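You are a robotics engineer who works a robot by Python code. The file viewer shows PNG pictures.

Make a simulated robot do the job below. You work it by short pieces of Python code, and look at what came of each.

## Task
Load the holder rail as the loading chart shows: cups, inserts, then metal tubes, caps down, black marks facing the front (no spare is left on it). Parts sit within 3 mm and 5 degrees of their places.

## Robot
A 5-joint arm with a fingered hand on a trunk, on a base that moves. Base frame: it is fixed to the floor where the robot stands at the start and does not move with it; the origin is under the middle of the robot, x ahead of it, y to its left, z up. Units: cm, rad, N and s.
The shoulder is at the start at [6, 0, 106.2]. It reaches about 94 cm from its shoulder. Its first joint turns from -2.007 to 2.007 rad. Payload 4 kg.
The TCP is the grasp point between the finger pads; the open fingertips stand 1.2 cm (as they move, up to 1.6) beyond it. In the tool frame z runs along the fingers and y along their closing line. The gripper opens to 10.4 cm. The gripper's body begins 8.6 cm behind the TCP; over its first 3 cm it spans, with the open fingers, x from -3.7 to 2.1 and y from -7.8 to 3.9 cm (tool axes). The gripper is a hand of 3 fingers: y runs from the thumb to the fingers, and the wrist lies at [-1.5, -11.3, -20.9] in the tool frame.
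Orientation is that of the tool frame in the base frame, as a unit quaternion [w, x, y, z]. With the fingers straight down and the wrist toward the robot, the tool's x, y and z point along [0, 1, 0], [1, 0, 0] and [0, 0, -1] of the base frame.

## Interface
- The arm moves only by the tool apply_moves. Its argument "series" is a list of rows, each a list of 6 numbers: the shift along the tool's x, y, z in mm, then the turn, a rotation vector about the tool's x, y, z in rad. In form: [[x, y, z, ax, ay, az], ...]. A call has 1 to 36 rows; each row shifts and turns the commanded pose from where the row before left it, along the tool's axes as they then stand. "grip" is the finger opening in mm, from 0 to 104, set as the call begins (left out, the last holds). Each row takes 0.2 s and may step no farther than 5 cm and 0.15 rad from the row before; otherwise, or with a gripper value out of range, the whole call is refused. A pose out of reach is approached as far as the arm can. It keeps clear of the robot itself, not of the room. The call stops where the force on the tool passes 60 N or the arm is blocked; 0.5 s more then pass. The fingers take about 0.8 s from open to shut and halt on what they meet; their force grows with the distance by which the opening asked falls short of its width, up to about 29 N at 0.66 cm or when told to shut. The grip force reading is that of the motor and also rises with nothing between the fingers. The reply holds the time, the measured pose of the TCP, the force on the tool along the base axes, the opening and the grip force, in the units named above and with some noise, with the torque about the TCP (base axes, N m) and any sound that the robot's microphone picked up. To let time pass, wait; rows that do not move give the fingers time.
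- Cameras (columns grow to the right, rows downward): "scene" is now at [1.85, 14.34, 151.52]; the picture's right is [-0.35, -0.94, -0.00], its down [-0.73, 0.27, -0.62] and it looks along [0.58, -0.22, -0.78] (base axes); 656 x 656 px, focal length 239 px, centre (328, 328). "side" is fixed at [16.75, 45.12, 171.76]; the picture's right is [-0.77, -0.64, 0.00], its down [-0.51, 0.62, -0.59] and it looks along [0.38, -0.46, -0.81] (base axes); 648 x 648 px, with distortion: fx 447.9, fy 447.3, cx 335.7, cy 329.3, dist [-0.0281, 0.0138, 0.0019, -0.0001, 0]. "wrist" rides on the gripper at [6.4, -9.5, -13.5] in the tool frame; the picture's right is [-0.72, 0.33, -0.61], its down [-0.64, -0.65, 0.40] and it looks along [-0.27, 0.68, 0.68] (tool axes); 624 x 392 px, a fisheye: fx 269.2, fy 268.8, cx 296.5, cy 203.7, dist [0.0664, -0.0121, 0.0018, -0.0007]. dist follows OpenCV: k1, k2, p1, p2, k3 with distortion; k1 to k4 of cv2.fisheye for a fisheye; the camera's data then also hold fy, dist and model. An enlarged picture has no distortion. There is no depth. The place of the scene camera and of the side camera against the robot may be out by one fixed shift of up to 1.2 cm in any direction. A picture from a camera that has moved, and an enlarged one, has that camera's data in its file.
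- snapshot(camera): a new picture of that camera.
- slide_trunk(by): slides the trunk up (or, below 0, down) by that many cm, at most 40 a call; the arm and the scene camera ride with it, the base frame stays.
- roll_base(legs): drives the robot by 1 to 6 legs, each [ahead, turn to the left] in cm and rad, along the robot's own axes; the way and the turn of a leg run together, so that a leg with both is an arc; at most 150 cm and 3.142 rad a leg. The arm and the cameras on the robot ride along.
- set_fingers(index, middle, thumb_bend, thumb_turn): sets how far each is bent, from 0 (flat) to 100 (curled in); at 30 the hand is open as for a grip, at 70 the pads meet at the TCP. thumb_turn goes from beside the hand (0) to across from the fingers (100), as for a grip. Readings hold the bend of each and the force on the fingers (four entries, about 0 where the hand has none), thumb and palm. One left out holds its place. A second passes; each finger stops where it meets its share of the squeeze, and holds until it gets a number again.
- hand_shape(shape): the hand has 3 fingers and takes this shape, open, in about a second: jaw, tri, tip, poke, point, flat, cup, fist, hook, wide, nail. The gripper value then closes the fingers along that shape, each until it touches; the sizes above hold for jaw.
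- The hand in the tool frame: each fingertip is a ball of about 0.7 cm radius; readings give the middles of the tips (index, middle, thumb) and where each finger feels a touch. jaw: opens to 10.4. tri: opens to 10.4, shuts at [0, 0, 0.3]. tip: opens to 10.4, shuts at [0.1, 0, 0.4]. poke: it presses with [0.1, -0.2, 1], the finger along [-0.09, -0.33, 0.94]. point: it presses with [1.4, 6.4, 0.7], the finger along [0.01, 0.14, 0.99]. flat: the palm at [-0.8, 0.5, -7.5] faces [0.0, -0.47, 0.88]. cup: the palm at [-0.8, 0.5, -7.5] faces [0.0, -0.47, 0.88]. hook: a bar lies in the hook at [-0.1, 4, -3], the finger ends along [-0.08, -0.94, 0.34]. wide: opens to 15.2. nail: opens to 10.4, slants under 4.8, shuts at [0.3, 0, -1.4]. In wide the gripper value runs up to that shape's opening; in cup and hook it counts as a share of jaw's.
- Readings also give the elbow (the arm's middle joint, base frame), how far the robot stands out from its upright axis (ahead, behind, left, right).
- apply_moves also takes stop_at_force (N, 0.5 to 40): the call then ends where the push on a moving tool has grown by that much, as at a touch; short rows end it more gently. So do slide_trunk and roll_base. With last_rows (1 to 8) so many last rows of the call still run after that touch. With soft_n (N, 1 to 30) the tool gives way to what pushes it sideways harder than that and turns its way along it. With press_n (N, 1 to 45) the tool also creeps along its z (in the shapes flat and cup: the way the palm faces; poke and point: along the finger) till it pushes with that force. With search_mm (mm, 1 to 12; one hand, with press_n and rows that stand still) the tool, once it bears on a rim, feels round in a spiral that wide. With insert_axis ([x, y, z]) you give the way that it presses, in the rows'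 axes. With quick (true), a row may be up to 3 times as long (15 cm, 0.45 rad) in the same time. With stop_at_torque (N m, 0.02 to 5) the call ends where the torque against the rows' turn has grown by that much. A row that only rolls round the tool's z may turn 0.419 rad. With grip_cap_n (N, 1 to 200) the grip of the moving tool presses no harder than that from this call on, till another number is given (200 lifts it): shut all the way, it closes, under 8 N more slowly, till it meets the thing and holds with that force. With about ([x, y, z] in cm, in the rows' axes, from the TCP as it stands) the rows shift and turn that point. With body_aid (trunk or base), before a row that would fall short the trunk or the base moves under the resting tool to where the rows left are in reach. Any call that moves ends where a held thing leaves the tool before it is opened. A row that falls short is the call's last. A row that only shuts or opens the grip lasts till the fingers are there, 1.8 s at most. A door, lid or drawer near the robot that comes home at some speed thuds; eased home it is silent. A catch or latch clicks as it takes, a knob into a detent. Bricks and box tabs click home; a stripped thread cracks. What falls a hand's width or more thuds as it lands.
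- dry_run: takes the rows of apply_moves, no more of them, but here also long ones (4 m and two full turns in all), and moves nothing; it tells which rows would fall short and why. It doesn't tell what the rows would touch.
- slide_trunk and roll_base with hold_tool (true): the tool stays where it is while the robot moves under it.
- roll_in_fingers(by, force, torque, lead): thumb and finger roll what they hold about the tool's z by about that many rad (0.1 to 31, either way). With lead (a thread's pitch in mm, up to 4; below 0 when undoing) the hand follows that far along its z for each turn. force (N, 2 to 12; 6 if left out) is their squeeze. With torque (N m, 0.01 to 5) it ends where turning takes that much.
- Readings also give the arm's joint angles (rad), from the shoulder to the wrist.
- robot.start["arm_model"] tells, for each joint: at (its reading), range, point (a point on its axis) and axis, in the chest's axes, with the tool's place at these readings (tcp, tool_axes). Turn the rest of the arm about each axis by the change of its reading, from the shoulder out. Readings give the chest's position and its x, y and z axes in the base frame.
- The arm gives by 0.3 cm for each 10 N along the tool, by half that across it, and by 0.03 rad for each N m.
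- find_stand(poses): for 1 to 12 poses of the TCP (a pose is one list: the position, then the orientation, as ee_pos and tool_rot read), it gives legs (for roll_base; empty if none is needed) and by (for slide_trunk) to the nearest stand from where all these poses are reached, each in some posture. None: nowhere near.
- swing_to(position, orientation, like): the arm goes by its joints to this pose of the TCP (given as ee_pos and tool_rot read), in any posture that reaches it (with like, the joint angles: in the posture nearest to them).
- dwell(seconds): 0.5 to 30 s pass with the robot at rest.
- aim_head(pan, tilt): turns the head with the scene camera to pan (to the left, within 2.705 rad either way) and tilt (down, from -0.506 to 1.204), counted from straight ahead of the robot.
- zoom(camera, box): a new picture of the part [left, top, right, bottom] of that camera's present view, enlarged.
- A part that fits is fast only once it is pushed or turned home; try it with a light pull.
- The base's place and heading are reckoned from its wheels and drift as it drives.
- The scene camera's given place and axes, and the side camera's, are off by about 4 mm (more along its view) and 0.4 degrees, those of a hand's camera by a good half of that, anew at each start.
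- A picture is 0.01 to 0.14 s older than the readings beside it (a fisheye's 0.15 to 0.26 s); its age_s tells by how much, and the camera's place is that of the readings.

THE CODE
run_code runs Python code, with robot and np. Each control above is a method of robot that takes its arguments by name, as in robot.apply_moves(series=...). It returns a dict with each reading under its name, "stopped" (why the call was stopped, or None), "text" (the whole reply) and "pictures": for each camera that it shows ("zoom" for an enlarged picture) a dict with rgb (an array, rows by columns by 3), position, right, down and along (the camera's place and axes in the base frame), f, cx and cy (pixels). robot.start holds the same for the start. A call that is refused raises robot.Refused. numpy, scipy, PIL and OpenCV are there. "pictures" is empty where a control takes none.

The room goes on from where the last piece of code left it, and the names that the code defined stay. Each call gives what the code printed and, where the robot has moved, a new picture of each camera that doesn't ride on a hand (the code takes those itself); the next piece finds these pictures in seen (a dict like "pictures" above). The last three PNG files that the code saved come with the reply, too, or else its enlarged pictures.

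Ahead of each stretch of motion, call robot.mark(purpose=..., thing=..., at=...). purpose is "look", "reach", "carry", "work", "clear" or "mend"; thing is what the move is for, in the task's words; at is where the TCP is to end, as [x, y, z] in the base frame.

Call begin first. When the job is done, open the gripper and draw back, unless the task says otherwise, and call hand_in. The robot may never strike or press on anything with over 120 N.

Request:
begin()

```text
The code runs in /workdir/runs/start0.
clock: 0.0
ee_pos: [30.22, -57.35, 101.89]
tool_rot: [-0.001, 0.983, 0.185, 0.0]
contact_force: [-0.5, 0.3, 0.6]
ft_torque: [0.02, 0.03, 0.04]
grip_width: 10.35
grip_force: 0.1
shape: jaw
bend: [30.0, 30.0, 30.0, 97.0]
finger forces: [0.1, 0.0, 0.0, 0.0, 0.0, 0.0]
fingertips: [[0.56, 5.79, 0.3], [-1.14, 5.92, 0.43], [0.03, -5.91, 0.17]]
joint angles: [1.196, 0.433, 0.0, 1.604, 0.0, 0.459, 0.003]
elbow: [12.48, -16.46, 135.48]
trunk travel left (down, up): [-57.5, 41.5]
robot x, y, heading: [0.2, -0.11, -0.004]
stands out: [34.0, 28.6, 32.6, 65.2]
chest position: [-0.0, -0.04, 106.17]
chest axes: [[1.0, 0.0, 0.0], [0.0, 1.0, 0.0001], [0.0, -0.0001, 1.0]]
head pan, tilt: [-0.356, 0.899]
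at 0 s; pictures: scene, side
```

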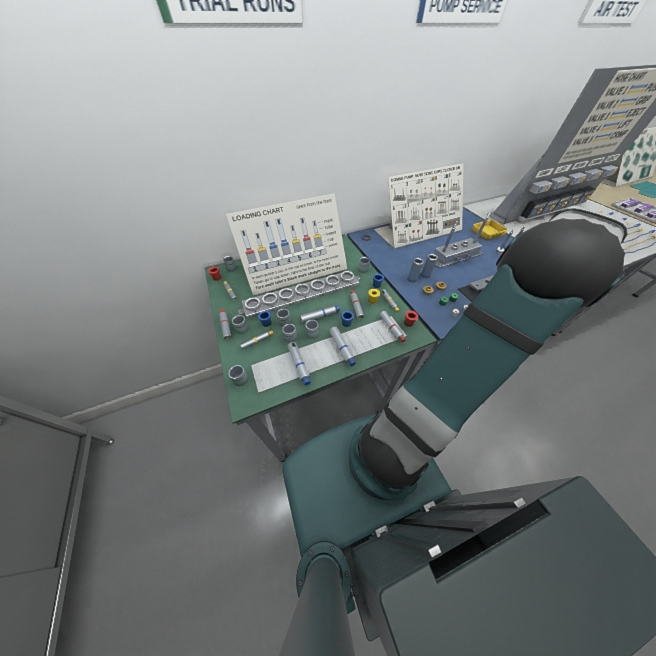

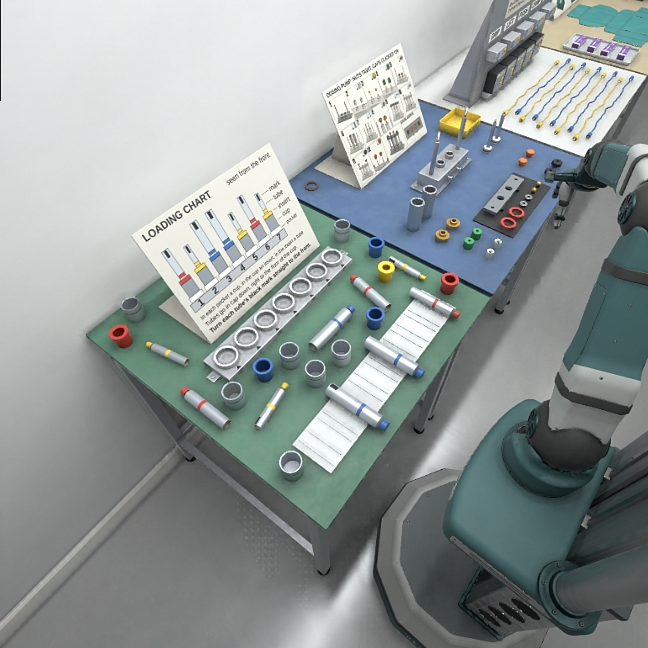

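```python
print(robot.start.keys())
for k,v in robot.start.items():
    if k not in('pictures','text'): print(k,v)
for k,v in robot.start['pictures'].items():
    print(k,{a:b for a,b in v.items() if a!='rgb'})
r=robot.zoom(camera='side',box=[120,135,330,345])
r2=robot.zoom(camera='scene',box=[220,185,360,325])
print(r['text'])
print({a:b for a,b in r['pictures']['zoom'].items() if a!='rgb'},r['pictures']['zoom']['rgb'].shape)
```

```text
dict_keys(['stopped', 'text', 'clock', 'ee_pos', 'tool_rot', 'contact_force', 'ft_torque', 'grip_width', 'grip_force', 'shape', 'bend', 'finger forces', 'fingertips', 'joint angles', 'elbow', 'trunk travel left (down, up)', 'robot x, y, heading', 'stands out', 'chest position', 'chest axes', 'head pan, tilt', 'pictures', 'arm_model'])
stopped None
clock 0.0
ee_pos [30.22, -57.35, 101.89]
tool_rot [-0.001, 0.983, 0.185, 0.0]
contact_force [-0.5, 0.3, 0.6]
ft_torque [0.02, 0.03, 0.04]
grip_width 10.35
grip_force 0.1
shape jaw
bend [30.0, 30.0, 30.0, 97.0]
finger forces [0.1, 0.0, 0.0, 0.0, 0.0, 0.0]
fingertips [[0.56, 5.79, 0.3], [-1.14, 5.92, 0.43], [0.03, -5.91, 0.17]]
joint angles [1.196, 0.433, 0.0, 1.604, 0.0, 0.459, 0.003]
elbow [12.48, -16.46, 135.48]
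trunk travel left (down, up) [-57.5, 41.5]
robot x, y, heading [0.2, -0.11, -0.004]
stands out [34.0, 28.6, 32.6, 65.2]
chest position [-0.0, -0.04, 106.17]
chest axes [[1.0, 0.0, 0.0], [0.0, 1.0, 0.0001], [0.0, -0.0001, 1.0]]
head pan, tilt [-0.356, 0.899]
arm_model {'at': [1.19538, 0.43249, 0.0, 1.60378, 0.0, 0.45937, 0.00384], 'range': [[-1.95477, 1.95477], [-0.31416, 2.70526], [0.0, 0.0], [0.03491, 2.56563], [0.0, 0.0], [-2.00713, 2.00713], [-3.00197, 3.00197]], 'point': [[6.0, 0.01, -9.99], [6.0, 0.01, 0.01], [7.56, -3.96, 9.25], [12.46, -16.38, 29.25], [16.79, -27.38, 27.5], [24.69, -47.43, 16.67], [26.24, -51.35, 11.08]], 'axis': [[0.0, -0.0001, -1.0], [0.9304, 0.3666, 0.0], [0.0, 0.0, 0.0], [0.9304, 0.3666, 0.0], [0.0, 0.0, 0.0], [0.9304, 0.3666, 0.0], [0.2206, -0.56, -0.7986]], 'slides': [False, False, False, False, False, False, False], 'tcp': [30.27, -57.43, -4.25], 'tool_axes': [[0.9315, 0.3638, 0.0023], [0.3638, -0.9315, 0.0001], [0.0021, 0.0008, -1.0]]}
scene {'position': array([  1.85,  14.34, 151.52]), 'right': array([-3.490e-01, -9.371e-01, -1.000e-04]), 'down': array([-0.7333,  0.2731, -0.6227]), 'along': array([ 0.5836, -0.2172, -0.7825]), 'f': 239.4, 'cx': 328.0, 'cy': 328.0, 'age_s': 0.034}
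wrist {'position': array([ 32.83, -46.4 , 115.49]), 'right': array([-0.5532, -0.5662,  0.611 ]), 'down': array([-0.833 ,  0.3759, -0.406 ]), 'along': array([ 2.000e-04, -7.335e-01, -6.796e-01]), 'f': 269.2, 'cx': 296.5, 'cy': 203.7, 'fy': 268.8, 'dist': array([ 0.0664, -0.0121,  0.0018, -0.0007]), 'model': 'fisheye', 'age_s': 0.23}
side {'position': array([ 16.75,  45.12, 171.76]), 'right': array([-0.7714, -0.6363,  0.    ]), 'down': array([-0.5138,  0.6228, -0.59  ]), 'along': array([ 0.3755, -0.4552, -0.8074]), 'f': 447.9, 'cx': 335.7, 'cy': 329.3, 'fy': 447.3, 'dist': array([-0.0281,  0.0138,  0.0019, -0.0001,  0.    ]), 'model': 'radial', 'age_s': 0.03}
3.05 times; it has an f, cx and cy of its own
{'position': array([ 16.75,  45.12, 171.76]), 'right': array([-0.7714, -0.6363,  0.    ]), 'down': array([-0.5138,  0.6228, -0.59  ]), 'along': array([ 0.3755, -0.4552, -0.8074]), 'f': 1363.9, 'cx': 664.7, 'cy': 600.1, 'age_s': 0.03} (648, 648, 3)
at 0 s; pictures: 002_zoom.png, 003_zoom.png
```

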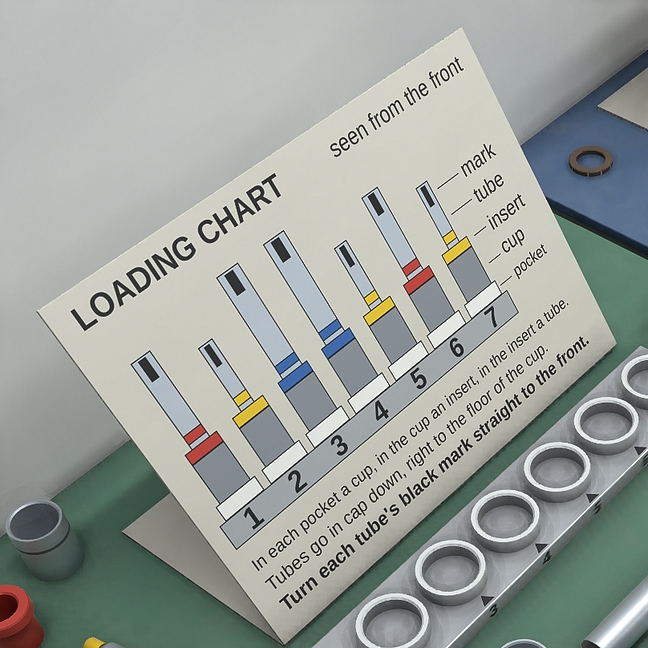

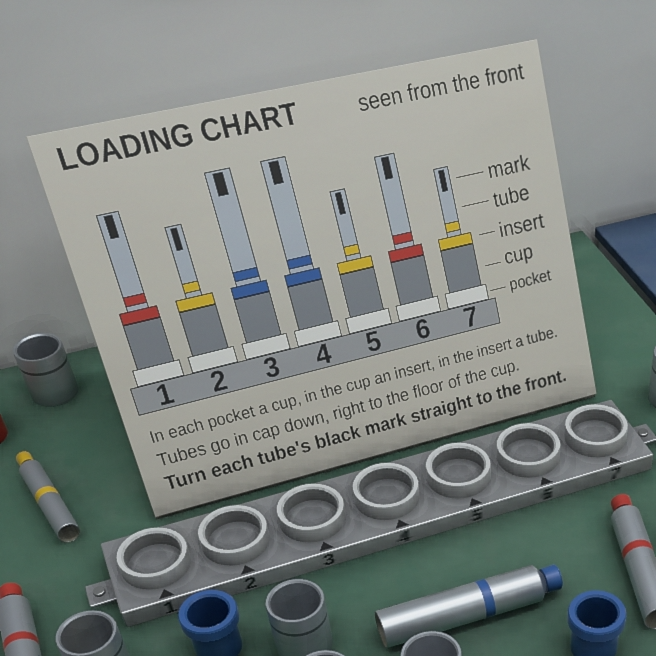

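```python
Z={}
Z['s1']=robot.zoom(camera='side',box=[80,270,300,490])['pictures']['zoom']
Z['s2']=robot.zoom(camera='side',box=[270,200,490,420])['pictures']['zoom']
Z['c0']=robot.zoom(camera='scene',box=[195,210,435,450])['pictures']['zoom']
```

```text
at 0 s; pictures: 004_zoom.png, 005_zoom.png, 006_zoom.png
```

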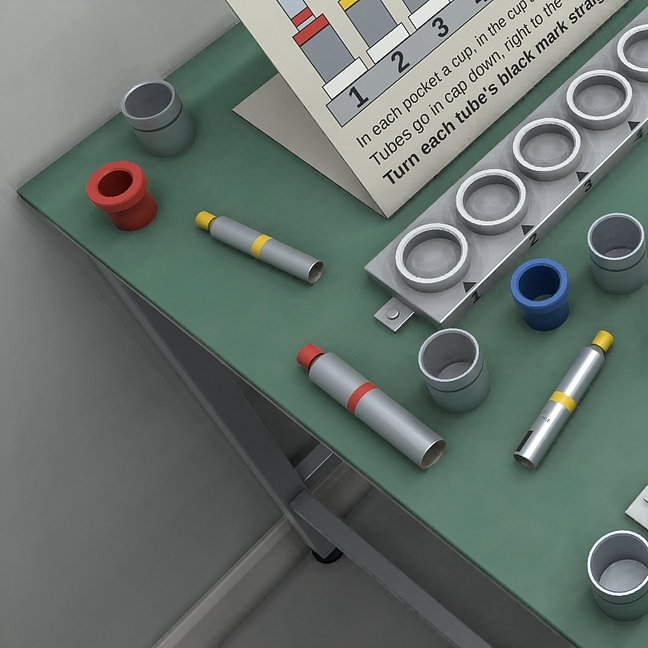

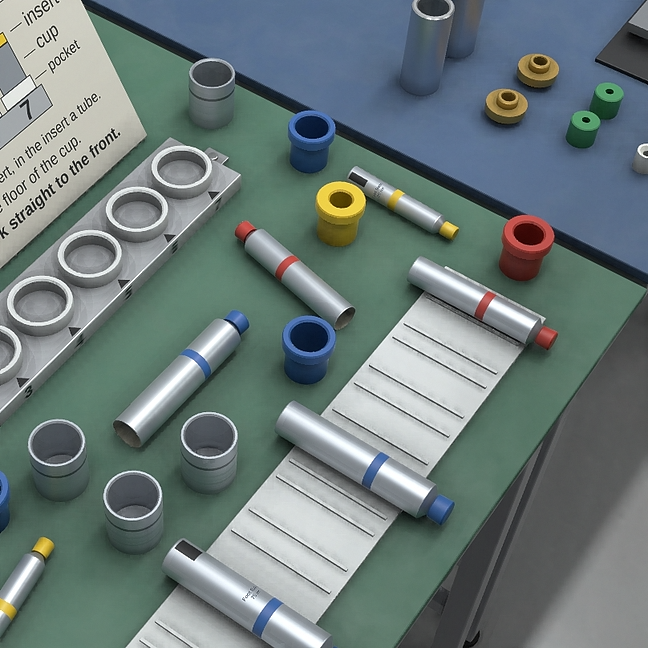

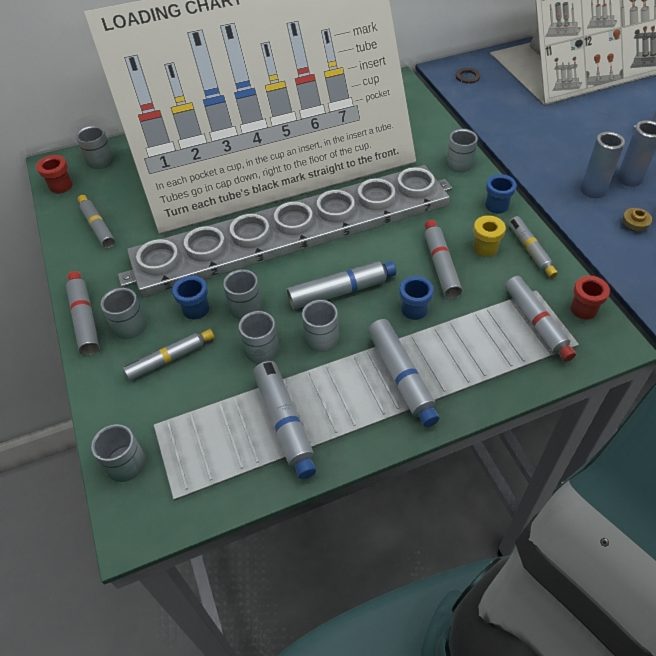

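```python
Z['s3']=robot.zoom(camera='side',box=[200,340,420,560])['pictures']['zoom']
Z['s4']=robot.zoom(camera='side',box=[250,150,400,300])['pictures']['zoom']
Z['c1']=robot.zoom(camera='scene',box=[310,205,420,315])['pictures']['zoom']
```

```text
at 0 s; pictures: 007_zoom.png, 008_zoom.png, 009_zoom.png
```

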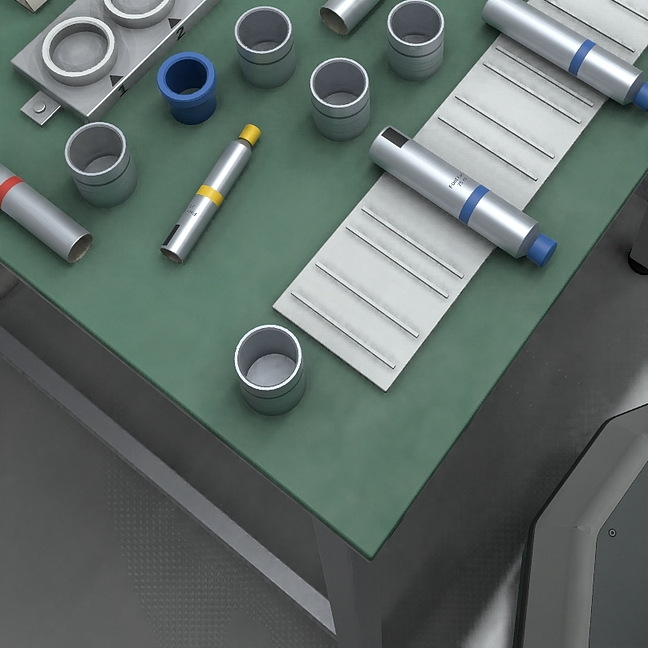

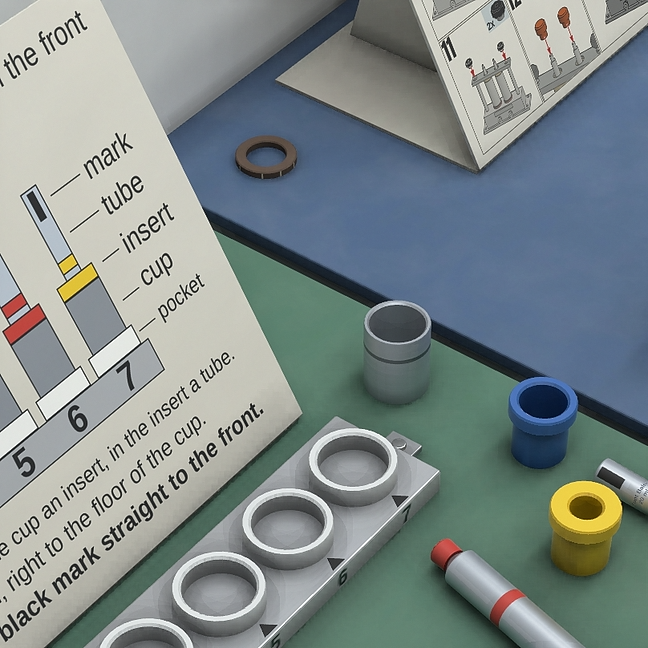

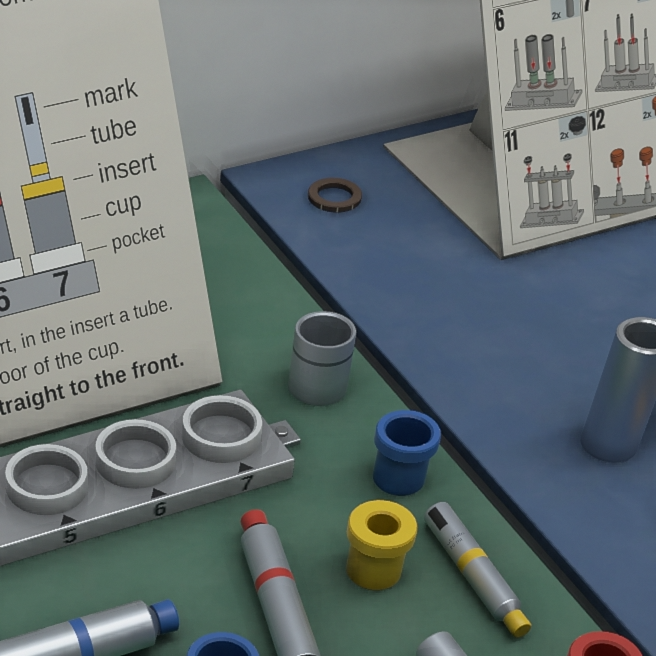

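```python
import cv2
from scipy.spatial.transform import Rotation as Rot
from scipy.optimize import least_squares
from PIL import Image, ImageDraw
np.set_printoptions(precision=2,suppress=True,linewidth=150)
def ray(p,u,v):
    x=(u-p['cx'])/p['f']; y=(v-p['cy'])/p.get('fy',p['f'])
    if p.get('model')=='fisheye':
        K=np.array([[p['f'],0,p['cx']],[0,p['fy'],p['cy']],[0,0,1.]])
        x,y=cv2.fisheye.undistortPoints(np.array([[[u,v]]],float),K,np.array(p['dist'],float))[0,0]
    elif p.get('model')=='radial':
        K=np.array([[p['f'],0,p['cx']],[0,p['fy'],p['cy']],[0,0,1.]])
        x,y=cv2.undistortPoints(np.array([[[u,v]]],float),K,np.array(p['dist'],float))[0,0]
    d=x*np.array(p['right'])+y*np.array(p['down'])+np.array(p['along'])
    return np.array(p['position'],float),d/np.linalg.norm(d)
def proj(p,X):
    X=np.atleast_2d(np.array(X,float))-np.array(p['position'])
    M=np.array([p['right'],p['down'],p['along']])
    c=X@np.linalg.inv(M)
    if p.get('model')=='fisheye':
        r=np.hypot(c[:,0],c[:,1]); th=np.arctan2(r,c[:,2]); k=p['dist']
        td=th*(1+k[0]*th**2+k[1]*th**4+k[2]*th**6+k[3]*th**8)
        s=td/np.maximum(r,1e-9)
        return np.stack([p['cx']+p['f']*c[:,0]*s,p['cy']+p['fy']*c[:,1]*s],1)
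    if p.get('model')=='radial':
        K=np.array([[p['f'],0,p['cx']],[0,p['fy'],p['cy']],[0,0,1.]])
        return cv2.projectPoints(c,np.zeros(3),np.zeros(3),K,np.array(p['dist'],float))[0][:,0]
    return np.stack([p['cx']+p['f']*c[:,0]/c[:,2],p['cy']+p.get('fy',p['f'])*c[:,1]/c[:,2]],1)
def onz(p,u,v,z):
    o,d=ray(p,u,v); return o+d*(z-o[2])/d[2]
def tri(*obs):
    A=np.zeros((3,3));b=np.zeros(3);L=[]
    for p,u,v in obs:
        o,d=ray(p,u,v);M=np.eye(3)-np.outer(d,d);A+=M;b+=M@o;L.append((o,M))
    X=np.linalg.solve(A,b)
    return X,[round(float(np.linalg.norm(M@(X-o))),2) for o,M in L]
c0=Z['c0']
for n,a,b in [('tblLB',(Z['s1'],17,191),(c0,27,155)),('tblLF',(Z['s3'],372,558),(c0,103,581)),
 ('cupLB',(Z['s1'],148,101),(c0,91,135)),('redLB',(Z['s1'],115,181),(c0,52,166)),
 ('cupL',(Z['s1'],450,354),(c0,120,302)),('cupLF',(Z['s3'],269,355),(c0,115,443)),
 ('cupRB',(Z['s4'],398,322),(Z['c1'],326,330)),('p7',(Z['s4'],353,459),(Z['c1'],222,420)),
 ('p1',(Z['s1'],432,255),(c0,156,253)),('chartBL',(Z['s1'],387,216),(c0,160,232)),('chartBR',(Z['s4'],301,414),(Z['c1'],221,383)),
 ('yel',(Z['s4'],587,504),(Z['c1'],383,523)),('matLF',(Z['s3'],386,390),(c0,173,498)),('matLB',(Z['s3'],274,308),(c0,155,424)),
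 ('chartTL',(r['pictures']['zoom'],38,311),(r2['pictures']['zoom'],27,135)),('chartTR',(r['pictures']['zoom'],462,28),(r2['pictures']['zoom'],538,40))]:
    print(n,*tri(a,b))
```

```text
tblLB [102.66  35.29  85.11] [0.39, 0.39]
tblLF [30.09 31.77 83.98] [0.21, 0.21]
cupLB [97.69 24.14 89.71] [0.18, 0.18]
redLB [93.57 30.55 88.73] [0.02, 0.02]
cupL [61.65 24.39 89.47] [0.09, 0.09]
cupLF [42.17 27.53 89.13] [0.09, 0.09]
cupRB [ 76.04 -29.63  90.31] [0.19, 0.19]
p7 [ 71.7  -19.91  88.36] [0.22, 0.22]
p1 [69.83 19.   88.18] [0.26, 0.26]
chartBL [77.2  17.92 85.22] [0.18, 0.18]
chartBR [ 78.74 -23.07  85.54] [0.19, 0.19]
yel [ 57.76 -24.87  89.52] [0.14, 0.14]
matLF [35.86 23.44 85.14] [0.16, 0.16]
matLB [45.59 23.87 84.95] [0.27, 0.27]
chartTL [ 91.35  18.81 111.24] [0.17, 0.17]
chartTR [ 93.26 -22.4  111.23] [0.19, 0.19]
at 0 s; pictures: none, as the robot has not moved
```

```python
import time
w=robot.snapshot(camera='wrist')['pictures']['wrist']
Image.fromarray(w['rgb']).resize((1248,784),Image.LANCZOS).save('w.png')
z=robot.zoom(camera='side',box=[530,120,648,238])['pictures']['zoom']
Image.fromarray(z['rgb']).save('a.png')
z=robot.zoom(camera='side',box=[80,220,220,360])['pictures']['zoom']
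Image.fromarray(z['rgb']).save('b.png')
print([m for m in dir(robot) if not m.startswith('_')])
```

```text
['Refused', 'start']
at 0 s; pictures: w.png, a.png, b.png
```

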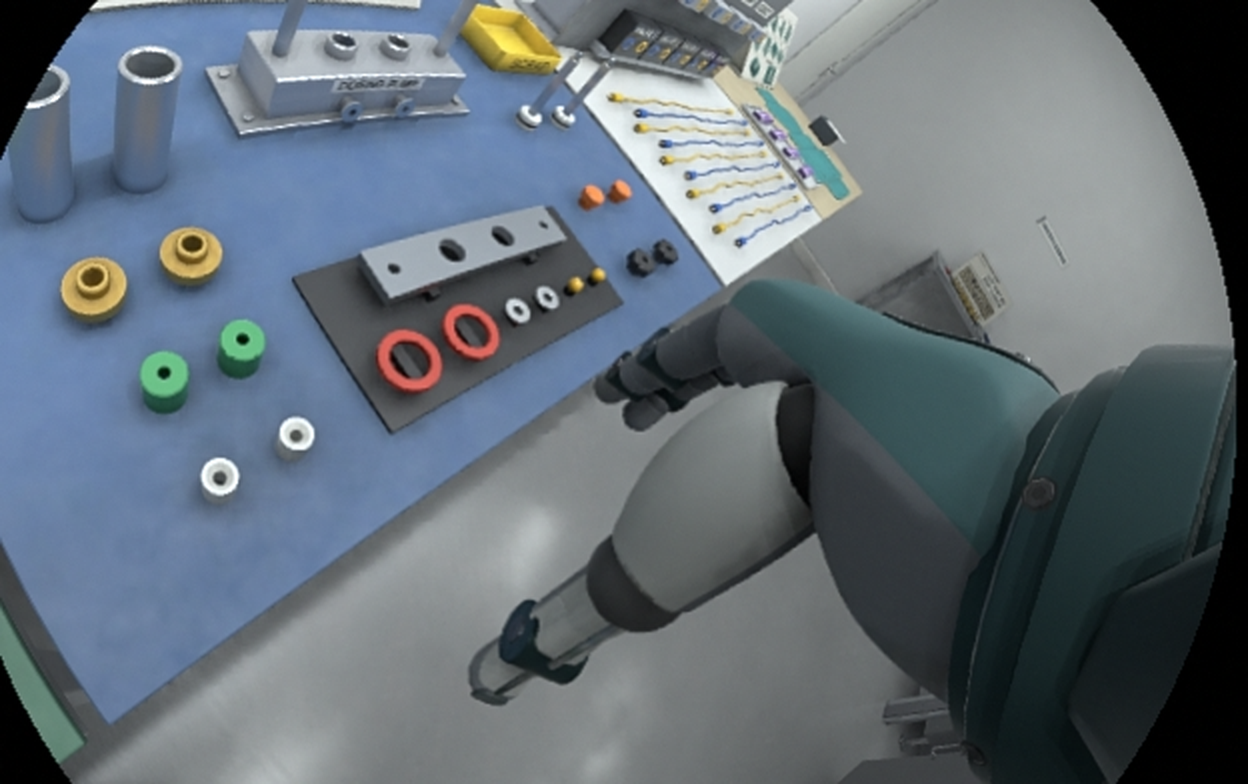

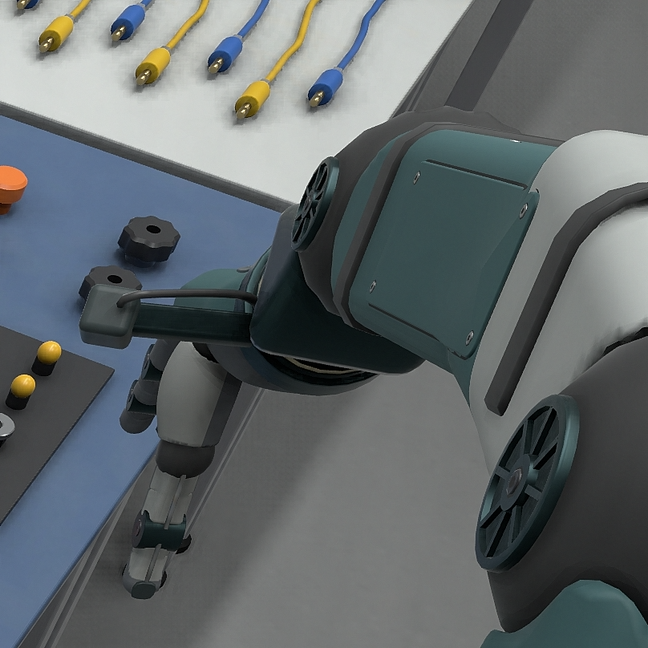

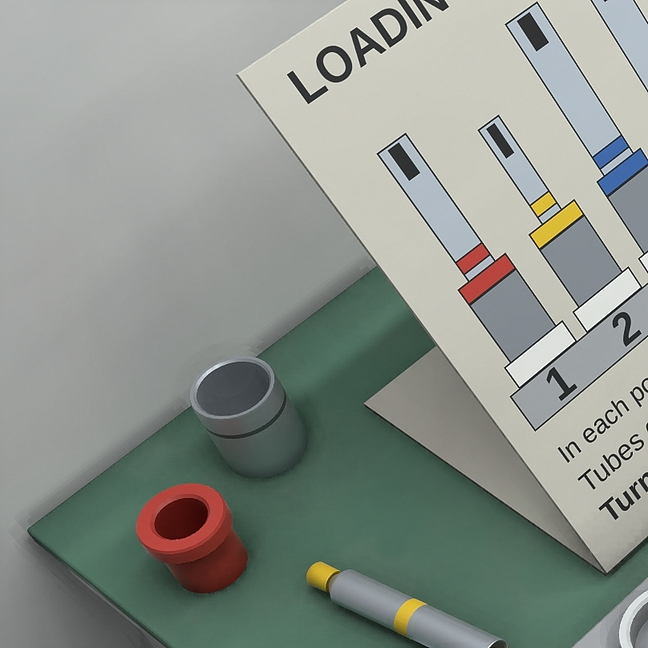

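```python
S0=robot.start['pictures']['scene']; D0=robot.start['pictures']['side']
for n,u,v,z in [('cart foot',110,441,3),('cart low corner',88,434,10),('cart2',48,655,10),('wall floor',160,400,0),('wall floor',70,422,0),('wall floor',220,375,0)]:
    print(n,onz(S0,u,v,z))
for n,u,v in [('legLF',322,573),('legLB',190,460),('legRF',420,432),('wall',20,640),('base',375,540),('base',440,467),('base',400,620)]:
    print(n,onz(D0,u,v,0),onz(D0,u,v,20))
T={'Y1':((83,200),(110,243)),'Y2':((212,334),(127,373)),'Y3':((553,274),(516,222)),'R1':((74,274),(90,350)),'R2':((431,223),(454,292)),'R3':((569,355),(514,283)),'B1':((395,267),(292,298)),'B2':((307,471),(265,368)),'B3':((431,420),(380,327))}
for n,(a,b) in T.items():
    z={'Y':86,'R':86.4,'B':86.7}[n[0]]
    A=onz(c0,*a,z);B=onz(c0,*b,z);d=A-B
    print(n,(A+B)/2,'len',np.linalg.norm(d).round(1),'dir',np.degrees(np.arctan2(d[1],d[0])).round(1))
z=robot.zoom(camera='scene',box=[0,330,326,656])['pictures']['zoom']
z=robot.zoom(camera='side',box=[280,330,598,648])['pictures']['zoom']
z=robot.zoom(camera='scene',box=[220,330,500,610])['pictures']['zoom']
```

```text
cart foot [ 78.47 119.91   3.  ]
cart low corner [ 83.27 127.11  10.  ]
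cart2 [  1.   122.83  10.  ]
wall floor [96.85 95.99  0.  ]
wall floor [100.97 147.13   0.  ]
wall floor [101.85  57.75   0.  ]
legLF [34.7  30.69  0.  ] [32.61 32.37 20.  ]
legLB [100.31  33.73   0.  ] [90.58 35.05 20.  ]
legRF [ 37.15 -33.57   0.  ] [ 34.78 -24.41  20.  ]
wall [ 96.3 106.3   0. ] [87.03 99.18 20.  ]
base [26.99 10.8   0.  ] [25.8 14.8 20. ]
base [ 23.15 -26.36   0.  ] [ 22.41 -18.03  20.  ]
base [ 6.38 24.96  0.  ] [ 7.59 27.31 20.  ]
Y1 [82.12 26.13 86.  ] len 11.1 dir 14.0
Y2 [54.51 20.15 86.  ] len 11.1 dir -78.2
Y3 [ 55.06 -31.07  86.  ] len 10.9 dir 178.5
R1 [65.02 29.66 86.4 ] len 13.8 dir 2.9
R2 [ 57.66 -18.02  86.4 ] len 13.4 dir -11.1
R3 [ 43.3  -25.23  86.4 ] len 12.9 dir -177.4
B1 [57.5  -3.68 86.7 ] len 14.7 dir -88.3
B2 [40.51  9.49 86.7 ] len 14.6 dir -177.1
B3 [41.55 -5.62 86.7 ] len 14.5 dir -177.8
at 0 s; pictures: 013_zoom.png, 014_zoom.png, 015_zoom.png
```

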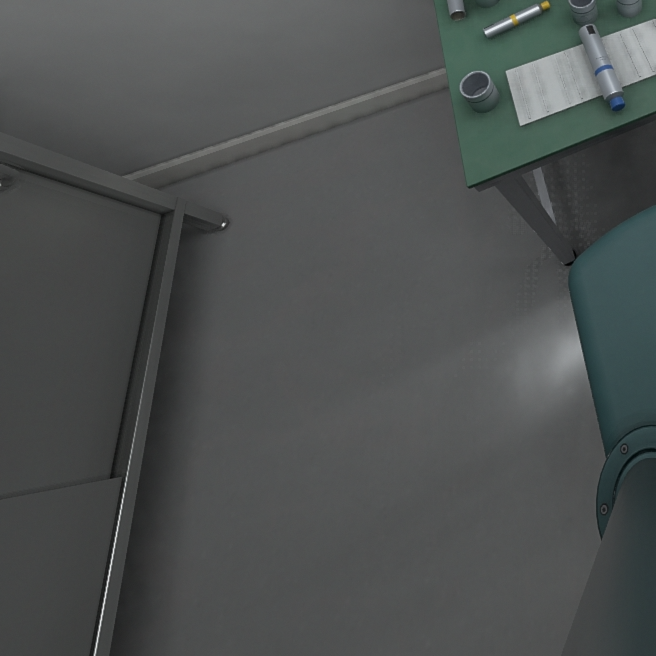

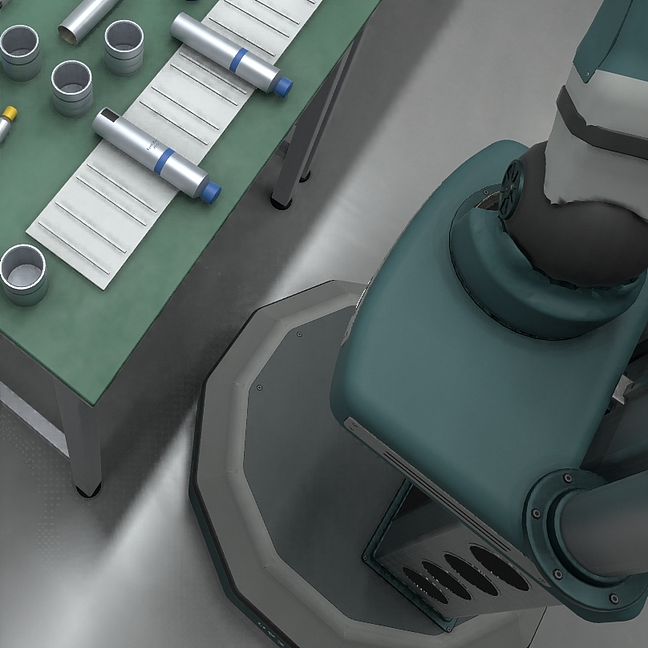

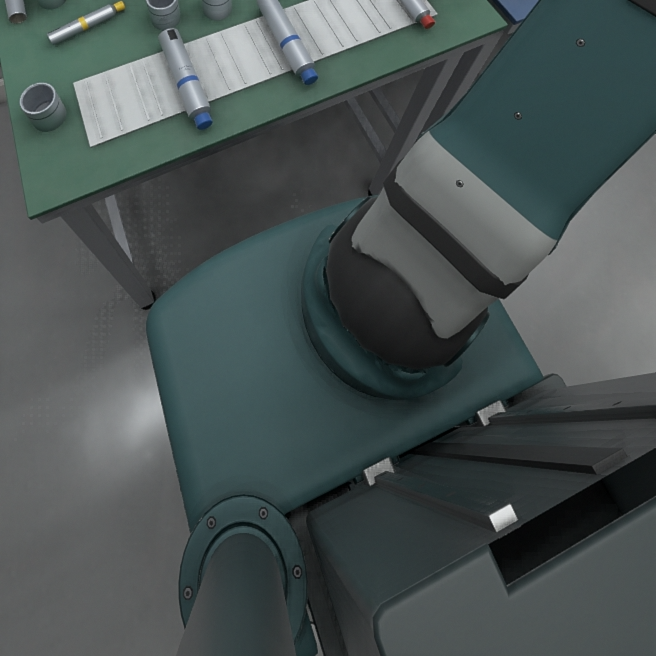

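```python
def zoom_at(cam,X,half=None,base=None):
    base=base or robot.snapshot(camera=cam)['pictures'][cam]
    u,v=proj(base,X)[0]
    H,W=base['rgb'].shape[:2]
    h=half or W/12
    u=min(max(u,h),W-h); v=min(max(v,h),H-h)
    return robot.zoom(camera=cam,box=[float(u-h),float(v-h),float(u+h),float(v+h)])['pictures']['zoom']
a=zoom_at('side',[65,18,87],40,D0);b=zoom_at('scene',[65,18,87],30,S0)
c=zoom_at('side',[61,-27,87],40,D0);d=zoom_at('scene',[61,-27,87],30,S0)
def tile(ims,name,cols=2,size=None):
    ims=[Image.fromarray(i['rgb'] if isinstance(i,dict) else i) for i in ims]
    if size: ims=[i.resize((size,int(size*i.height/i.width)),Image.LANCZOS) for i in ims]
    w=max(i.width for i in ims);h=max(i.height for i in ims)
    rows=(len(ims)+cols-1)//cols
    o=Image.new('RGB',(w*cols,h*rows))
    for k,i in enumerate(ims): o.paste(i,((k%cols)*w,(k//cols)*h))
    o.save(name)
tile([a,b,c,d],'a.png')
print(a['f'],b['f'])
```

```text
3615.7 2617.2
at 0 s; pictures: a.png
```

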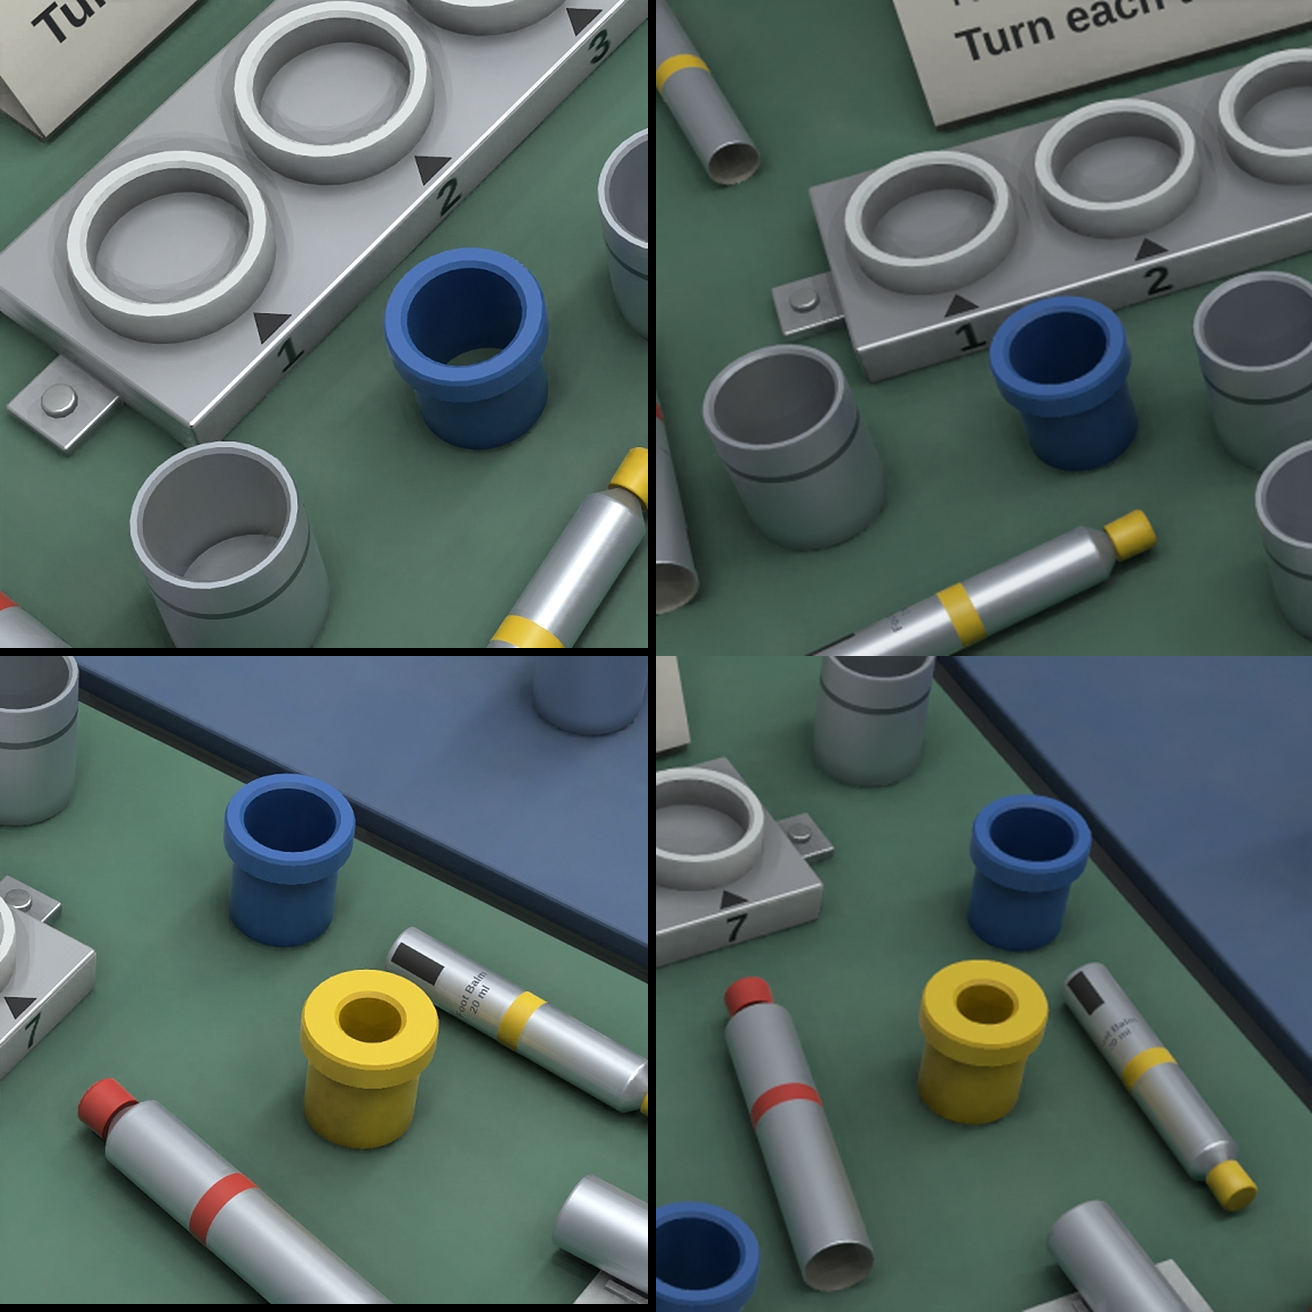

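```python
from scipy.ndimage import map_coordinates, gaussian_filter
def circ(c,r,n=72,nrm=None,ang=None):
    t=np.linspace(0,2*np.pi,n,endpoint=False) if ang is None else ang
    if nrm is None: e1,e2=np.array([1,0,0.]),np.array([0,1,0.])
    else:
        nrm=np.array(nrm,float);nrm=nrm/np.linalg.norm(nrm)
        e1=np.cross([0,1,0] if abs(nrm[1])<0.9 else [1,0,0],nrm);e1/=np.linalg.norm(e1);e2=np.cross(nrm,e1)
    return np.array(c,float)+r*(np.outer(np.cos(t),e1)+np.outer(np.sin(t),e2))
def smooth(p,s=1.0):
    k='_sm%g'%s
    if k not in p: p[k]=gaussian_filter(p['rgb'].astype(float),(s,s,0))
    return p[k]
def samp(im,uv):
    return np.stack([map_coordinates(im[...,k],[uv[...,1],uv[...,0]],order=1,mode='nearest') for k in range(3)],-1)
PIXOFF=0.5   # pixel centres lie at +0.5
def edge_pts(p,c,r,w,sign=0,n=90,nrm=None):
    # sign -1: brighter inside the circle than outside; +1: the reverse; 0: any colour step
    im=smooth(p);H,W=im.shape[:2]
    rs=np.linspace(r-w,r+w,41)
    P=np.stack([circ(c,q,n,nrm) for q in rs],1)
    uv=proj(p,P.reshape(-1,3)).reshape(n,41,2)
    ok=(uv[...,0].min(1)>2)&(uv[...,0].max(1)<W-2)&(uv[...,1].min(1)>2)&(uv[...,1].max(1)<H-2)
    col=samp(im,uv-PIXOFF); g=np.gradient(col,axis=1)
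    m=np.linalg.norm(g,axis=2) if sign==0 else np.maximum(sign*g.sum(2),0)/1.7
    m=m*np.exp(-0.5*((rs-r)/(1.2*w))**2)
    k=m[:,1:-1].argmax(1)+1;i=np.arange(n)
    a,b,d=m[i,k-1],m[i,k],m[i,k+1]
    ok&=(b>=a)&(b>=d)&(b>0)
    fr=np.clip(0.5*(a-d)/np.minimum(a-2*b+d,-1e-9),-.5,.5)
    pts=uv[i,k]+fr[:,None]*(uv[i,k+1]-uv[i,k-1])/2
    ok&=b>0.15*np.median(b[ok]) if ok.any() else ok
    return pts[ok]
def rays(p,pts):
    pts=np.asarray(pts,float)
    if p.get('model'): return np.array([ray(p,u,v)[1] for u,v in pts])
    d=np.outer((pts[:,0]-p['cx'])/p['f'],p['right'])+np.outer((pts[:,1]-p['cy'])/p.get('fy',p['f']),p['down'])+np.array(p['along'])
    return d/np.linalg.norm(d,axis=1)[:,None]
def cres(o,D,c,r):
    Q=o+D*((c[2]-o[2])/D[:,2])[:,None]
    return np.hypot(Q[:,0]-c[0],Q[:,1]-c[1])-r
def fit_circle(p,c,r,ws=(0.6,0.35,0.2,0.12),sign=-1,free_r=True,coarse=0):
    c=np.array(c,float);o=np.array(p['position'],float)
    if coarse:
        im=smooth(p,1.5);best=None
        for dx in np.arange(-coarse,coarse+.01,0.1):
            for dy in np.arange(-coarse,coarse+.01,0.1):
                cc=c+[dx,dy,0]
                A=samp(im,proj(p,circ(cc,r-0.1,36))-PIXOFF);B=samp(im,proj(p,circ(cc,r+0.12,36))-PIXOFF)
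                s=np.mean(np.clip((A-B).sum(1)*(-sign),-60,90)) if sign else np.mean(np.clip(np.linalg.norm(A-B,axis=1),0,50))
                if best is None or s>best[0]: best=(s,cc)
        c=best[1]
    for w in ws:
        pts=edge_pts(p,c,r,w,sign);D=rays(p,pts)
        f=lambda x:cres(o,D,[x[0],x[1],c[2]],x[2] if free_r else r)
        s=least_squares(f,[c[0],c[1],r],loss='cauchy',f_scale=0.03)
        c=np.array([s.x[0],s.x[1],c[2]]); r=s.x[2] if free_r else r
    e=f(s.x);good=np.abs(e)<0.05
    return dict(c=c,r=r,D=D[good],o=o,pts=pts[good],rms=float(np.sqrt(np.mean(e[good]**2))),n=int(good.sum()))
def draw(p,curves=(),pts=(),col=(255,0,0)):
    im=Image.fromarray(p['rgb']).copy();d=ImageDraw.Draw(im)
    for C in curves:
        uv=proj(p,C)
        for u,v in uv: d.ellipse([u-1.2,v-1.2,u+.2,v+.2],fill=col)
    for P in pts:
        for u,v in P: d.ellipse([u-1.5,v-1.5,u+.5,v+.5],fill=(0,255,255))
    return np.array(im)
pix={'C1':(120,302),'C2':(115,443),'C3':(240,282),'C4':(257,324),'C5':(319,314),'C6':(463,137),'C7':(91,135),
 'IR1':(52,166),'IR2':(592,288),'IB1':(190,289),'IB2':(416,288),'IB3':(501,185),'IY1':(490,227),
 'P1':(156,253),'P2':(203,240),'P3':(249,227),'P4':(293,215),'P5':(336,203),'P6':(376,191),'P7':(416,179)}
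ZT={'C':89.6,'I':89.0,'P':88.2};RR={'C':2.2,'I':2.2,'P':2.83}
FS={};ims=[]
for n,(u,v) in pix.items():
    X=onz(c0,u,v,ZT[n[0]])
    for cam,b,h in(('scene',S0,20),('side',D0,28)):
        p=zoom_at(cam,X,h,b)
        f=fit_circle(p,X,RR[n[0]],ws=(0.25,0.15,0.1),sign=-1 if n[0]!='I' else 0,coarse=1.3 if cam=='side' else 0.5)
        FS[n,cam]=f
        print(n,cam,f['c'],round(f['r'],3),f['n'],round(f['rms'],3))
        ims.append(draw(p,pts=[f['pts']]))
tile(ims,'a.png',8,200)
```

```text
C1 scene [61.9  24.47 89.6 ] 2.136 90 0.007
C1 side [61.54 24.58 89.6 ] 2.125 90 0.005
C2 scene [42.16 27.65 89.6 ] 2.129 90 0.005
C2 side [41.92 27.82 89.6 ] 2.125 90 0.004
C3 scene [59.71  9.52 89.6 ] 2.136 90 0.006
C3 side [59.29  9.69 89.6 ] 2.123 90 0.005
C4 scene [52.2   9.34 89.6 ] 2.133 90 0.006
C4 side [51.84  9.52 89.6 ] 2.122 90 0.004
C5 scene [51.26  1.66 89.6 ] 2.134 90 0.006
C5 side [50.85  1.88 89.6 ] 2.125 90 0.004
C6 scene [ 77.2  -30.38  89.6 ] 2.145 88 0.011
C6 side [ 76.41 -29.99  89.6 ] 2.124 90 0.008
C7 scene [98.35 24.16 89.6 ] 2.079 70 0.015
C7 side [97.8  24.15 89.6 ] 2.124 71 0.007
IR1 scene [93.59 30.6  89.  ] 2.221 76 0.021
IR1 side [93.18 30.7  89.  ] 2.177 89 0.017
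IR2 scene [ 43.57 -32.34  89.  ] 2.105 85 0.012
IR2 side [ 43.13 -31.9   89.  ] 2.091 85 0.01
IB1 scene [61.4  15.82 89.  ] 2.184 82 0.019
IB1 side [61.2  16.04 89.  ] 2.091 90 0.006
IB2 scene [ 51.34 -11.31  89.  ] 2.102 89 0.007
IB2 side [ 50.96 -10.99  89.  ] 2.089 90 0.008
IB3 scene [ 65.86 -31.15  89.  ] 2.109 87 0.009
IB3 side [ 65.27 -30.71  89.  ] 2.088 87 0.009
IY1 scene [ 58.37 -25.36  89.  ] 2.108 87 0.011
IY1 side [ 57.8  -24.86  89.  ] 2.176 89 0.016
P1 scene [69.96 18.76 88.2 ] 2.709 90 0.007
P1 side [69.77 19.09 88.2 ] 2.7 90 0.005
P2 scene [70.31 12.27 88.2 ] 2.71 90 0.008
P2 side [70.09 12.61 88.2 ] 2.695 90 0.005
P3 scene [70.65  5.78 88.2 ] 2.712 90 0.008
P3 side [70.4   6.13 88.2 ] 2.695 90 0.006
P4 scene [71.   -0.71 88.2 ] 2.712 90 0.007
P4 side [70.71 -0.35 88.2 ] 2.695 90 0.006
P5 scene [71.35 -7.21 88.2 ] 2.713 90 0.008
P5 side [71.02 -6.83 88.2 ] 2.695 90 0.006
P6 scene [ 71.69 -13.71  88.2 ] 2.715 90 0.009
P6 side [ 71.31 -13.3   88.2 ] 2.698 90 0.006
P7 scene [ 72.04 -20.22  88.2 ] 2.716 90 0.008
P7 side [ 71.62 -19.77  88.2 ] 2.697 90 0.005
at 0 s; pictures: a.png
```

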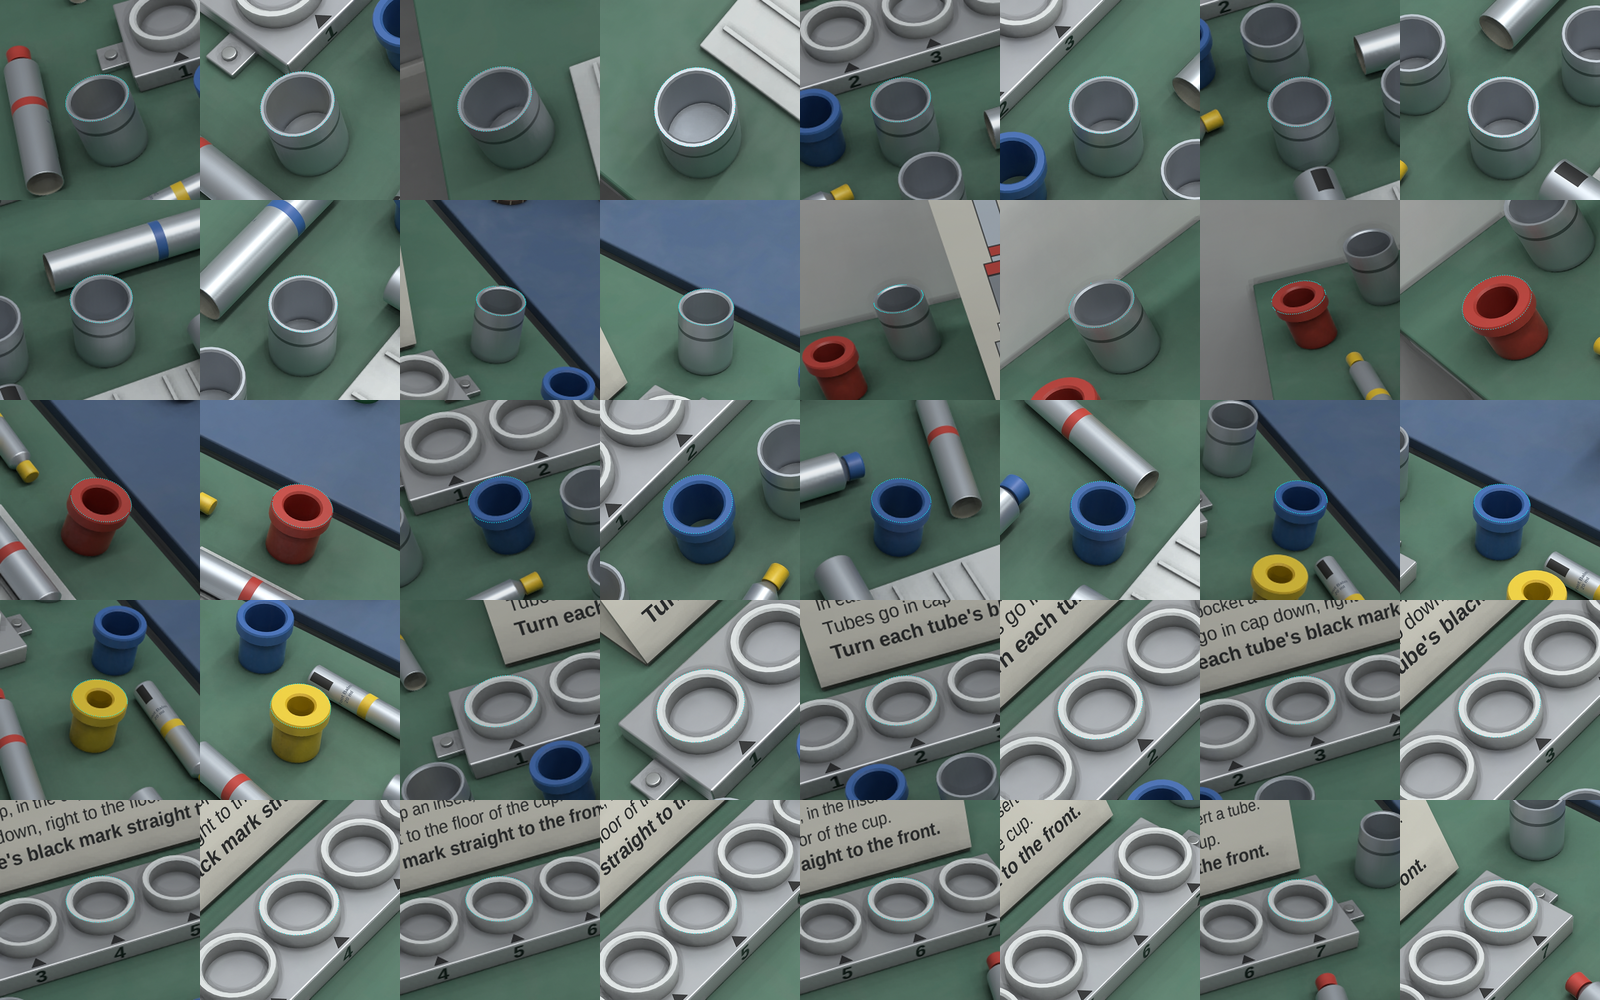

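```python
AM=robot.start['arm_model']
def q2R(q): return Rot.from_quat([q[1],q[2],q[3],q[0]]).as_matrix()
def R2q(R):
    q=Rot.from_matrix(R).as_quat();return [float(q[3]),float(q[0]),float(q[1]),float(q[2])]
def Rv(v): return Rot.from_rotvec(np.array(v,float)).as_matrix()
def Rz(a): return Rv([0,0,a])
def Ry(a): return Rv([0,a,0])
def fk(q,st):
    p=np.array(AM['tcp']);R=np.array(AM['tool_axes']).T
    for i in (6,5,3,1,0):
        ax=np.array(AM['axis'][i]);ax=ax/np.linalg.norm(ax);M=Rv(ax*(q[i]-AM['at'][i]));o=np.array(AM['point'][i])
        p=o+M@(p-o);R=M@R
    C=np.array(st['chest axes']).T
    return np.array(st['chest position'])+C@p,C@R
TH0=AM['at'][1]+AM['at'][3]+AM['at'][5]
A0=np.array([np.sin(TH0),0,np.cos(TH0)]); R0=np.array([[0,1,0],[1,0,0],[0,0,-1.]]).T
AT=R0.T@A0
_Rt=np.array(AM['tool_axes']).T
WT=_Rt.T@(np.array(AM['point'][5])-AM['tcp'])
_e=np.array(AM['point'][3])-AM['point'][1];_w=np.array(AM['point'][5])-AM['point'][3]
L1=np.linalg.norm(_e);L2=np.linalg.norm(_w)
O1=np.arctan2(np.hypot(*_e[:2]),_e[2])-AM['at'][1];O2=np.arctan2(np.hypot(*_w[:2]),_w[2])-AM['at'][1]-AM['at'][3]
print(AT,WT,L1,L2,O1,O2,TH0)
ST=dict(robot.start)
def stand(st=None):
    st=st or ST
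    C=np.array(st['chest axes']);h=np.arctan2(C[0][1],C[0][0])
    return np.array(st['chest position'])+6*np.array([np.cos(h),np.sin(h),0]),h
def Rarm(th,ro): return Ry(th-TH0)@Rv(A0*ro)@R0
def mkR(p,th,ro,sd=None):
    sh,h=sd or stand()
    Ra=Rarm(th,ro);lat=-(Ra@WT)[1];d=np.array(p[:2])-sh[:2]
    yaw=np.arctan2(d[1],d[0])-np.arcsin(np.clip(lat/np.hypot(*d),-1,1))
    return Rz(yaw)@Ra
def params(p,R,sd=None):
    sh,h=sd or stand()
    w=p+R@WT-sh;yaw=np.arctan2(w[1],w[0]);Ra=Rz(-yaw)@R;a=Ra@AT
    th=np.arctan2(a[0],a[2])%(2*np.pi)
    M=Ry(th-TH0).T@Ra@R0.T;ro=Rot.from_matrix(M).as_rotvec()@A0
    return th,ro,np.arcsin(a[1])
def ik(p,th,ro,sd=None):
    sh,h=sd or stand()
    R=mkR(p,th,ro,(sh,h));w=np.array(p)+R@WT-sh
    r=np.hypot(*w[:2]);D=np.hypot(r,w[2])
    if D>L1+L2-0.05: return None
    el=np.pi-np.arccos(np.clip((L1**2+L2**2-D*D)/(2*L1*L2),-1,1))
    a1=np.arctan2(r,w[2])-np.arccos(np.clip((L1**2+D*D-L2**2)/(2*L1*D),-1,1))
    q1=a1-O1;q3=a1+el-O2-q1
    q0=-((np.arctan2(w[1],w[0])-h+np.pi)%(2*np.pi)-np.pi)
    return np.array([q0,q1,0,q3,0,th-q1-q3,ro])
def inrange(q,m=0.03):
    return q is not None and all(AM['range'][i][0]+m<=q[i]<=AM['range'][i][1]-m for i in (0,1,3,5,6))
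p0=np.array(ST['ee_pos']);Rs=q2R(ST['tool_rot'])
print(params(p0,Rs),ik(p0,TH0,0))
s=robot.snapshot(camera='wrist');print({k:v for k,v in s.items() if k!='pictures'})
def to_rows(poses,start):
    p,R=start;rows=[]
    for p2,R2 in poses:
        rows.append([float(x) for x in (*(R.T@(p2-p)*10),*Rot.from_matrix(R.T@R2).as_rotvec())]);p,R=p2,R2
    return rows
g=np.array([73,-29,97.]);d=robot.dry_run(series=to_rows([(g,mkR(g,TH0,0))],(p0,Rs)));print(d)
```

```text
[0.  0.6 0.8] [ -1.51 -11.34 -20.92] 34.13709565853545 35.664152870915075 0.10976676762749688 -0.10498115020954923 2.49564
(np.float64(2.4976080718714795), np.float64(0.0035235532301056763), np.float64(-0.0021829088664002596)) [1.2  0.43 0.   1.61 0.   0.46 0.  ]
{'stopped': None, 'text': 'taken', 'taken': ''}
{'stopped': None, 'text': 'every row is in reach\nfingertips at the last pose, as now bent (base frame): [[78.6, -30.9, 96.8], [78.0, -32.5, 96.7], [67.7, -26.6, 96.9]]', 'every row is in reach': '', 'fingertips at the last pose, as now bent (base frame)': [[78.6, -30.9, 96.8], [78.0, -32.5, 96.7], [67.7, -26.6, 96.9]], 'pictures': {}}
at 0 s; pictures: scene, side
```

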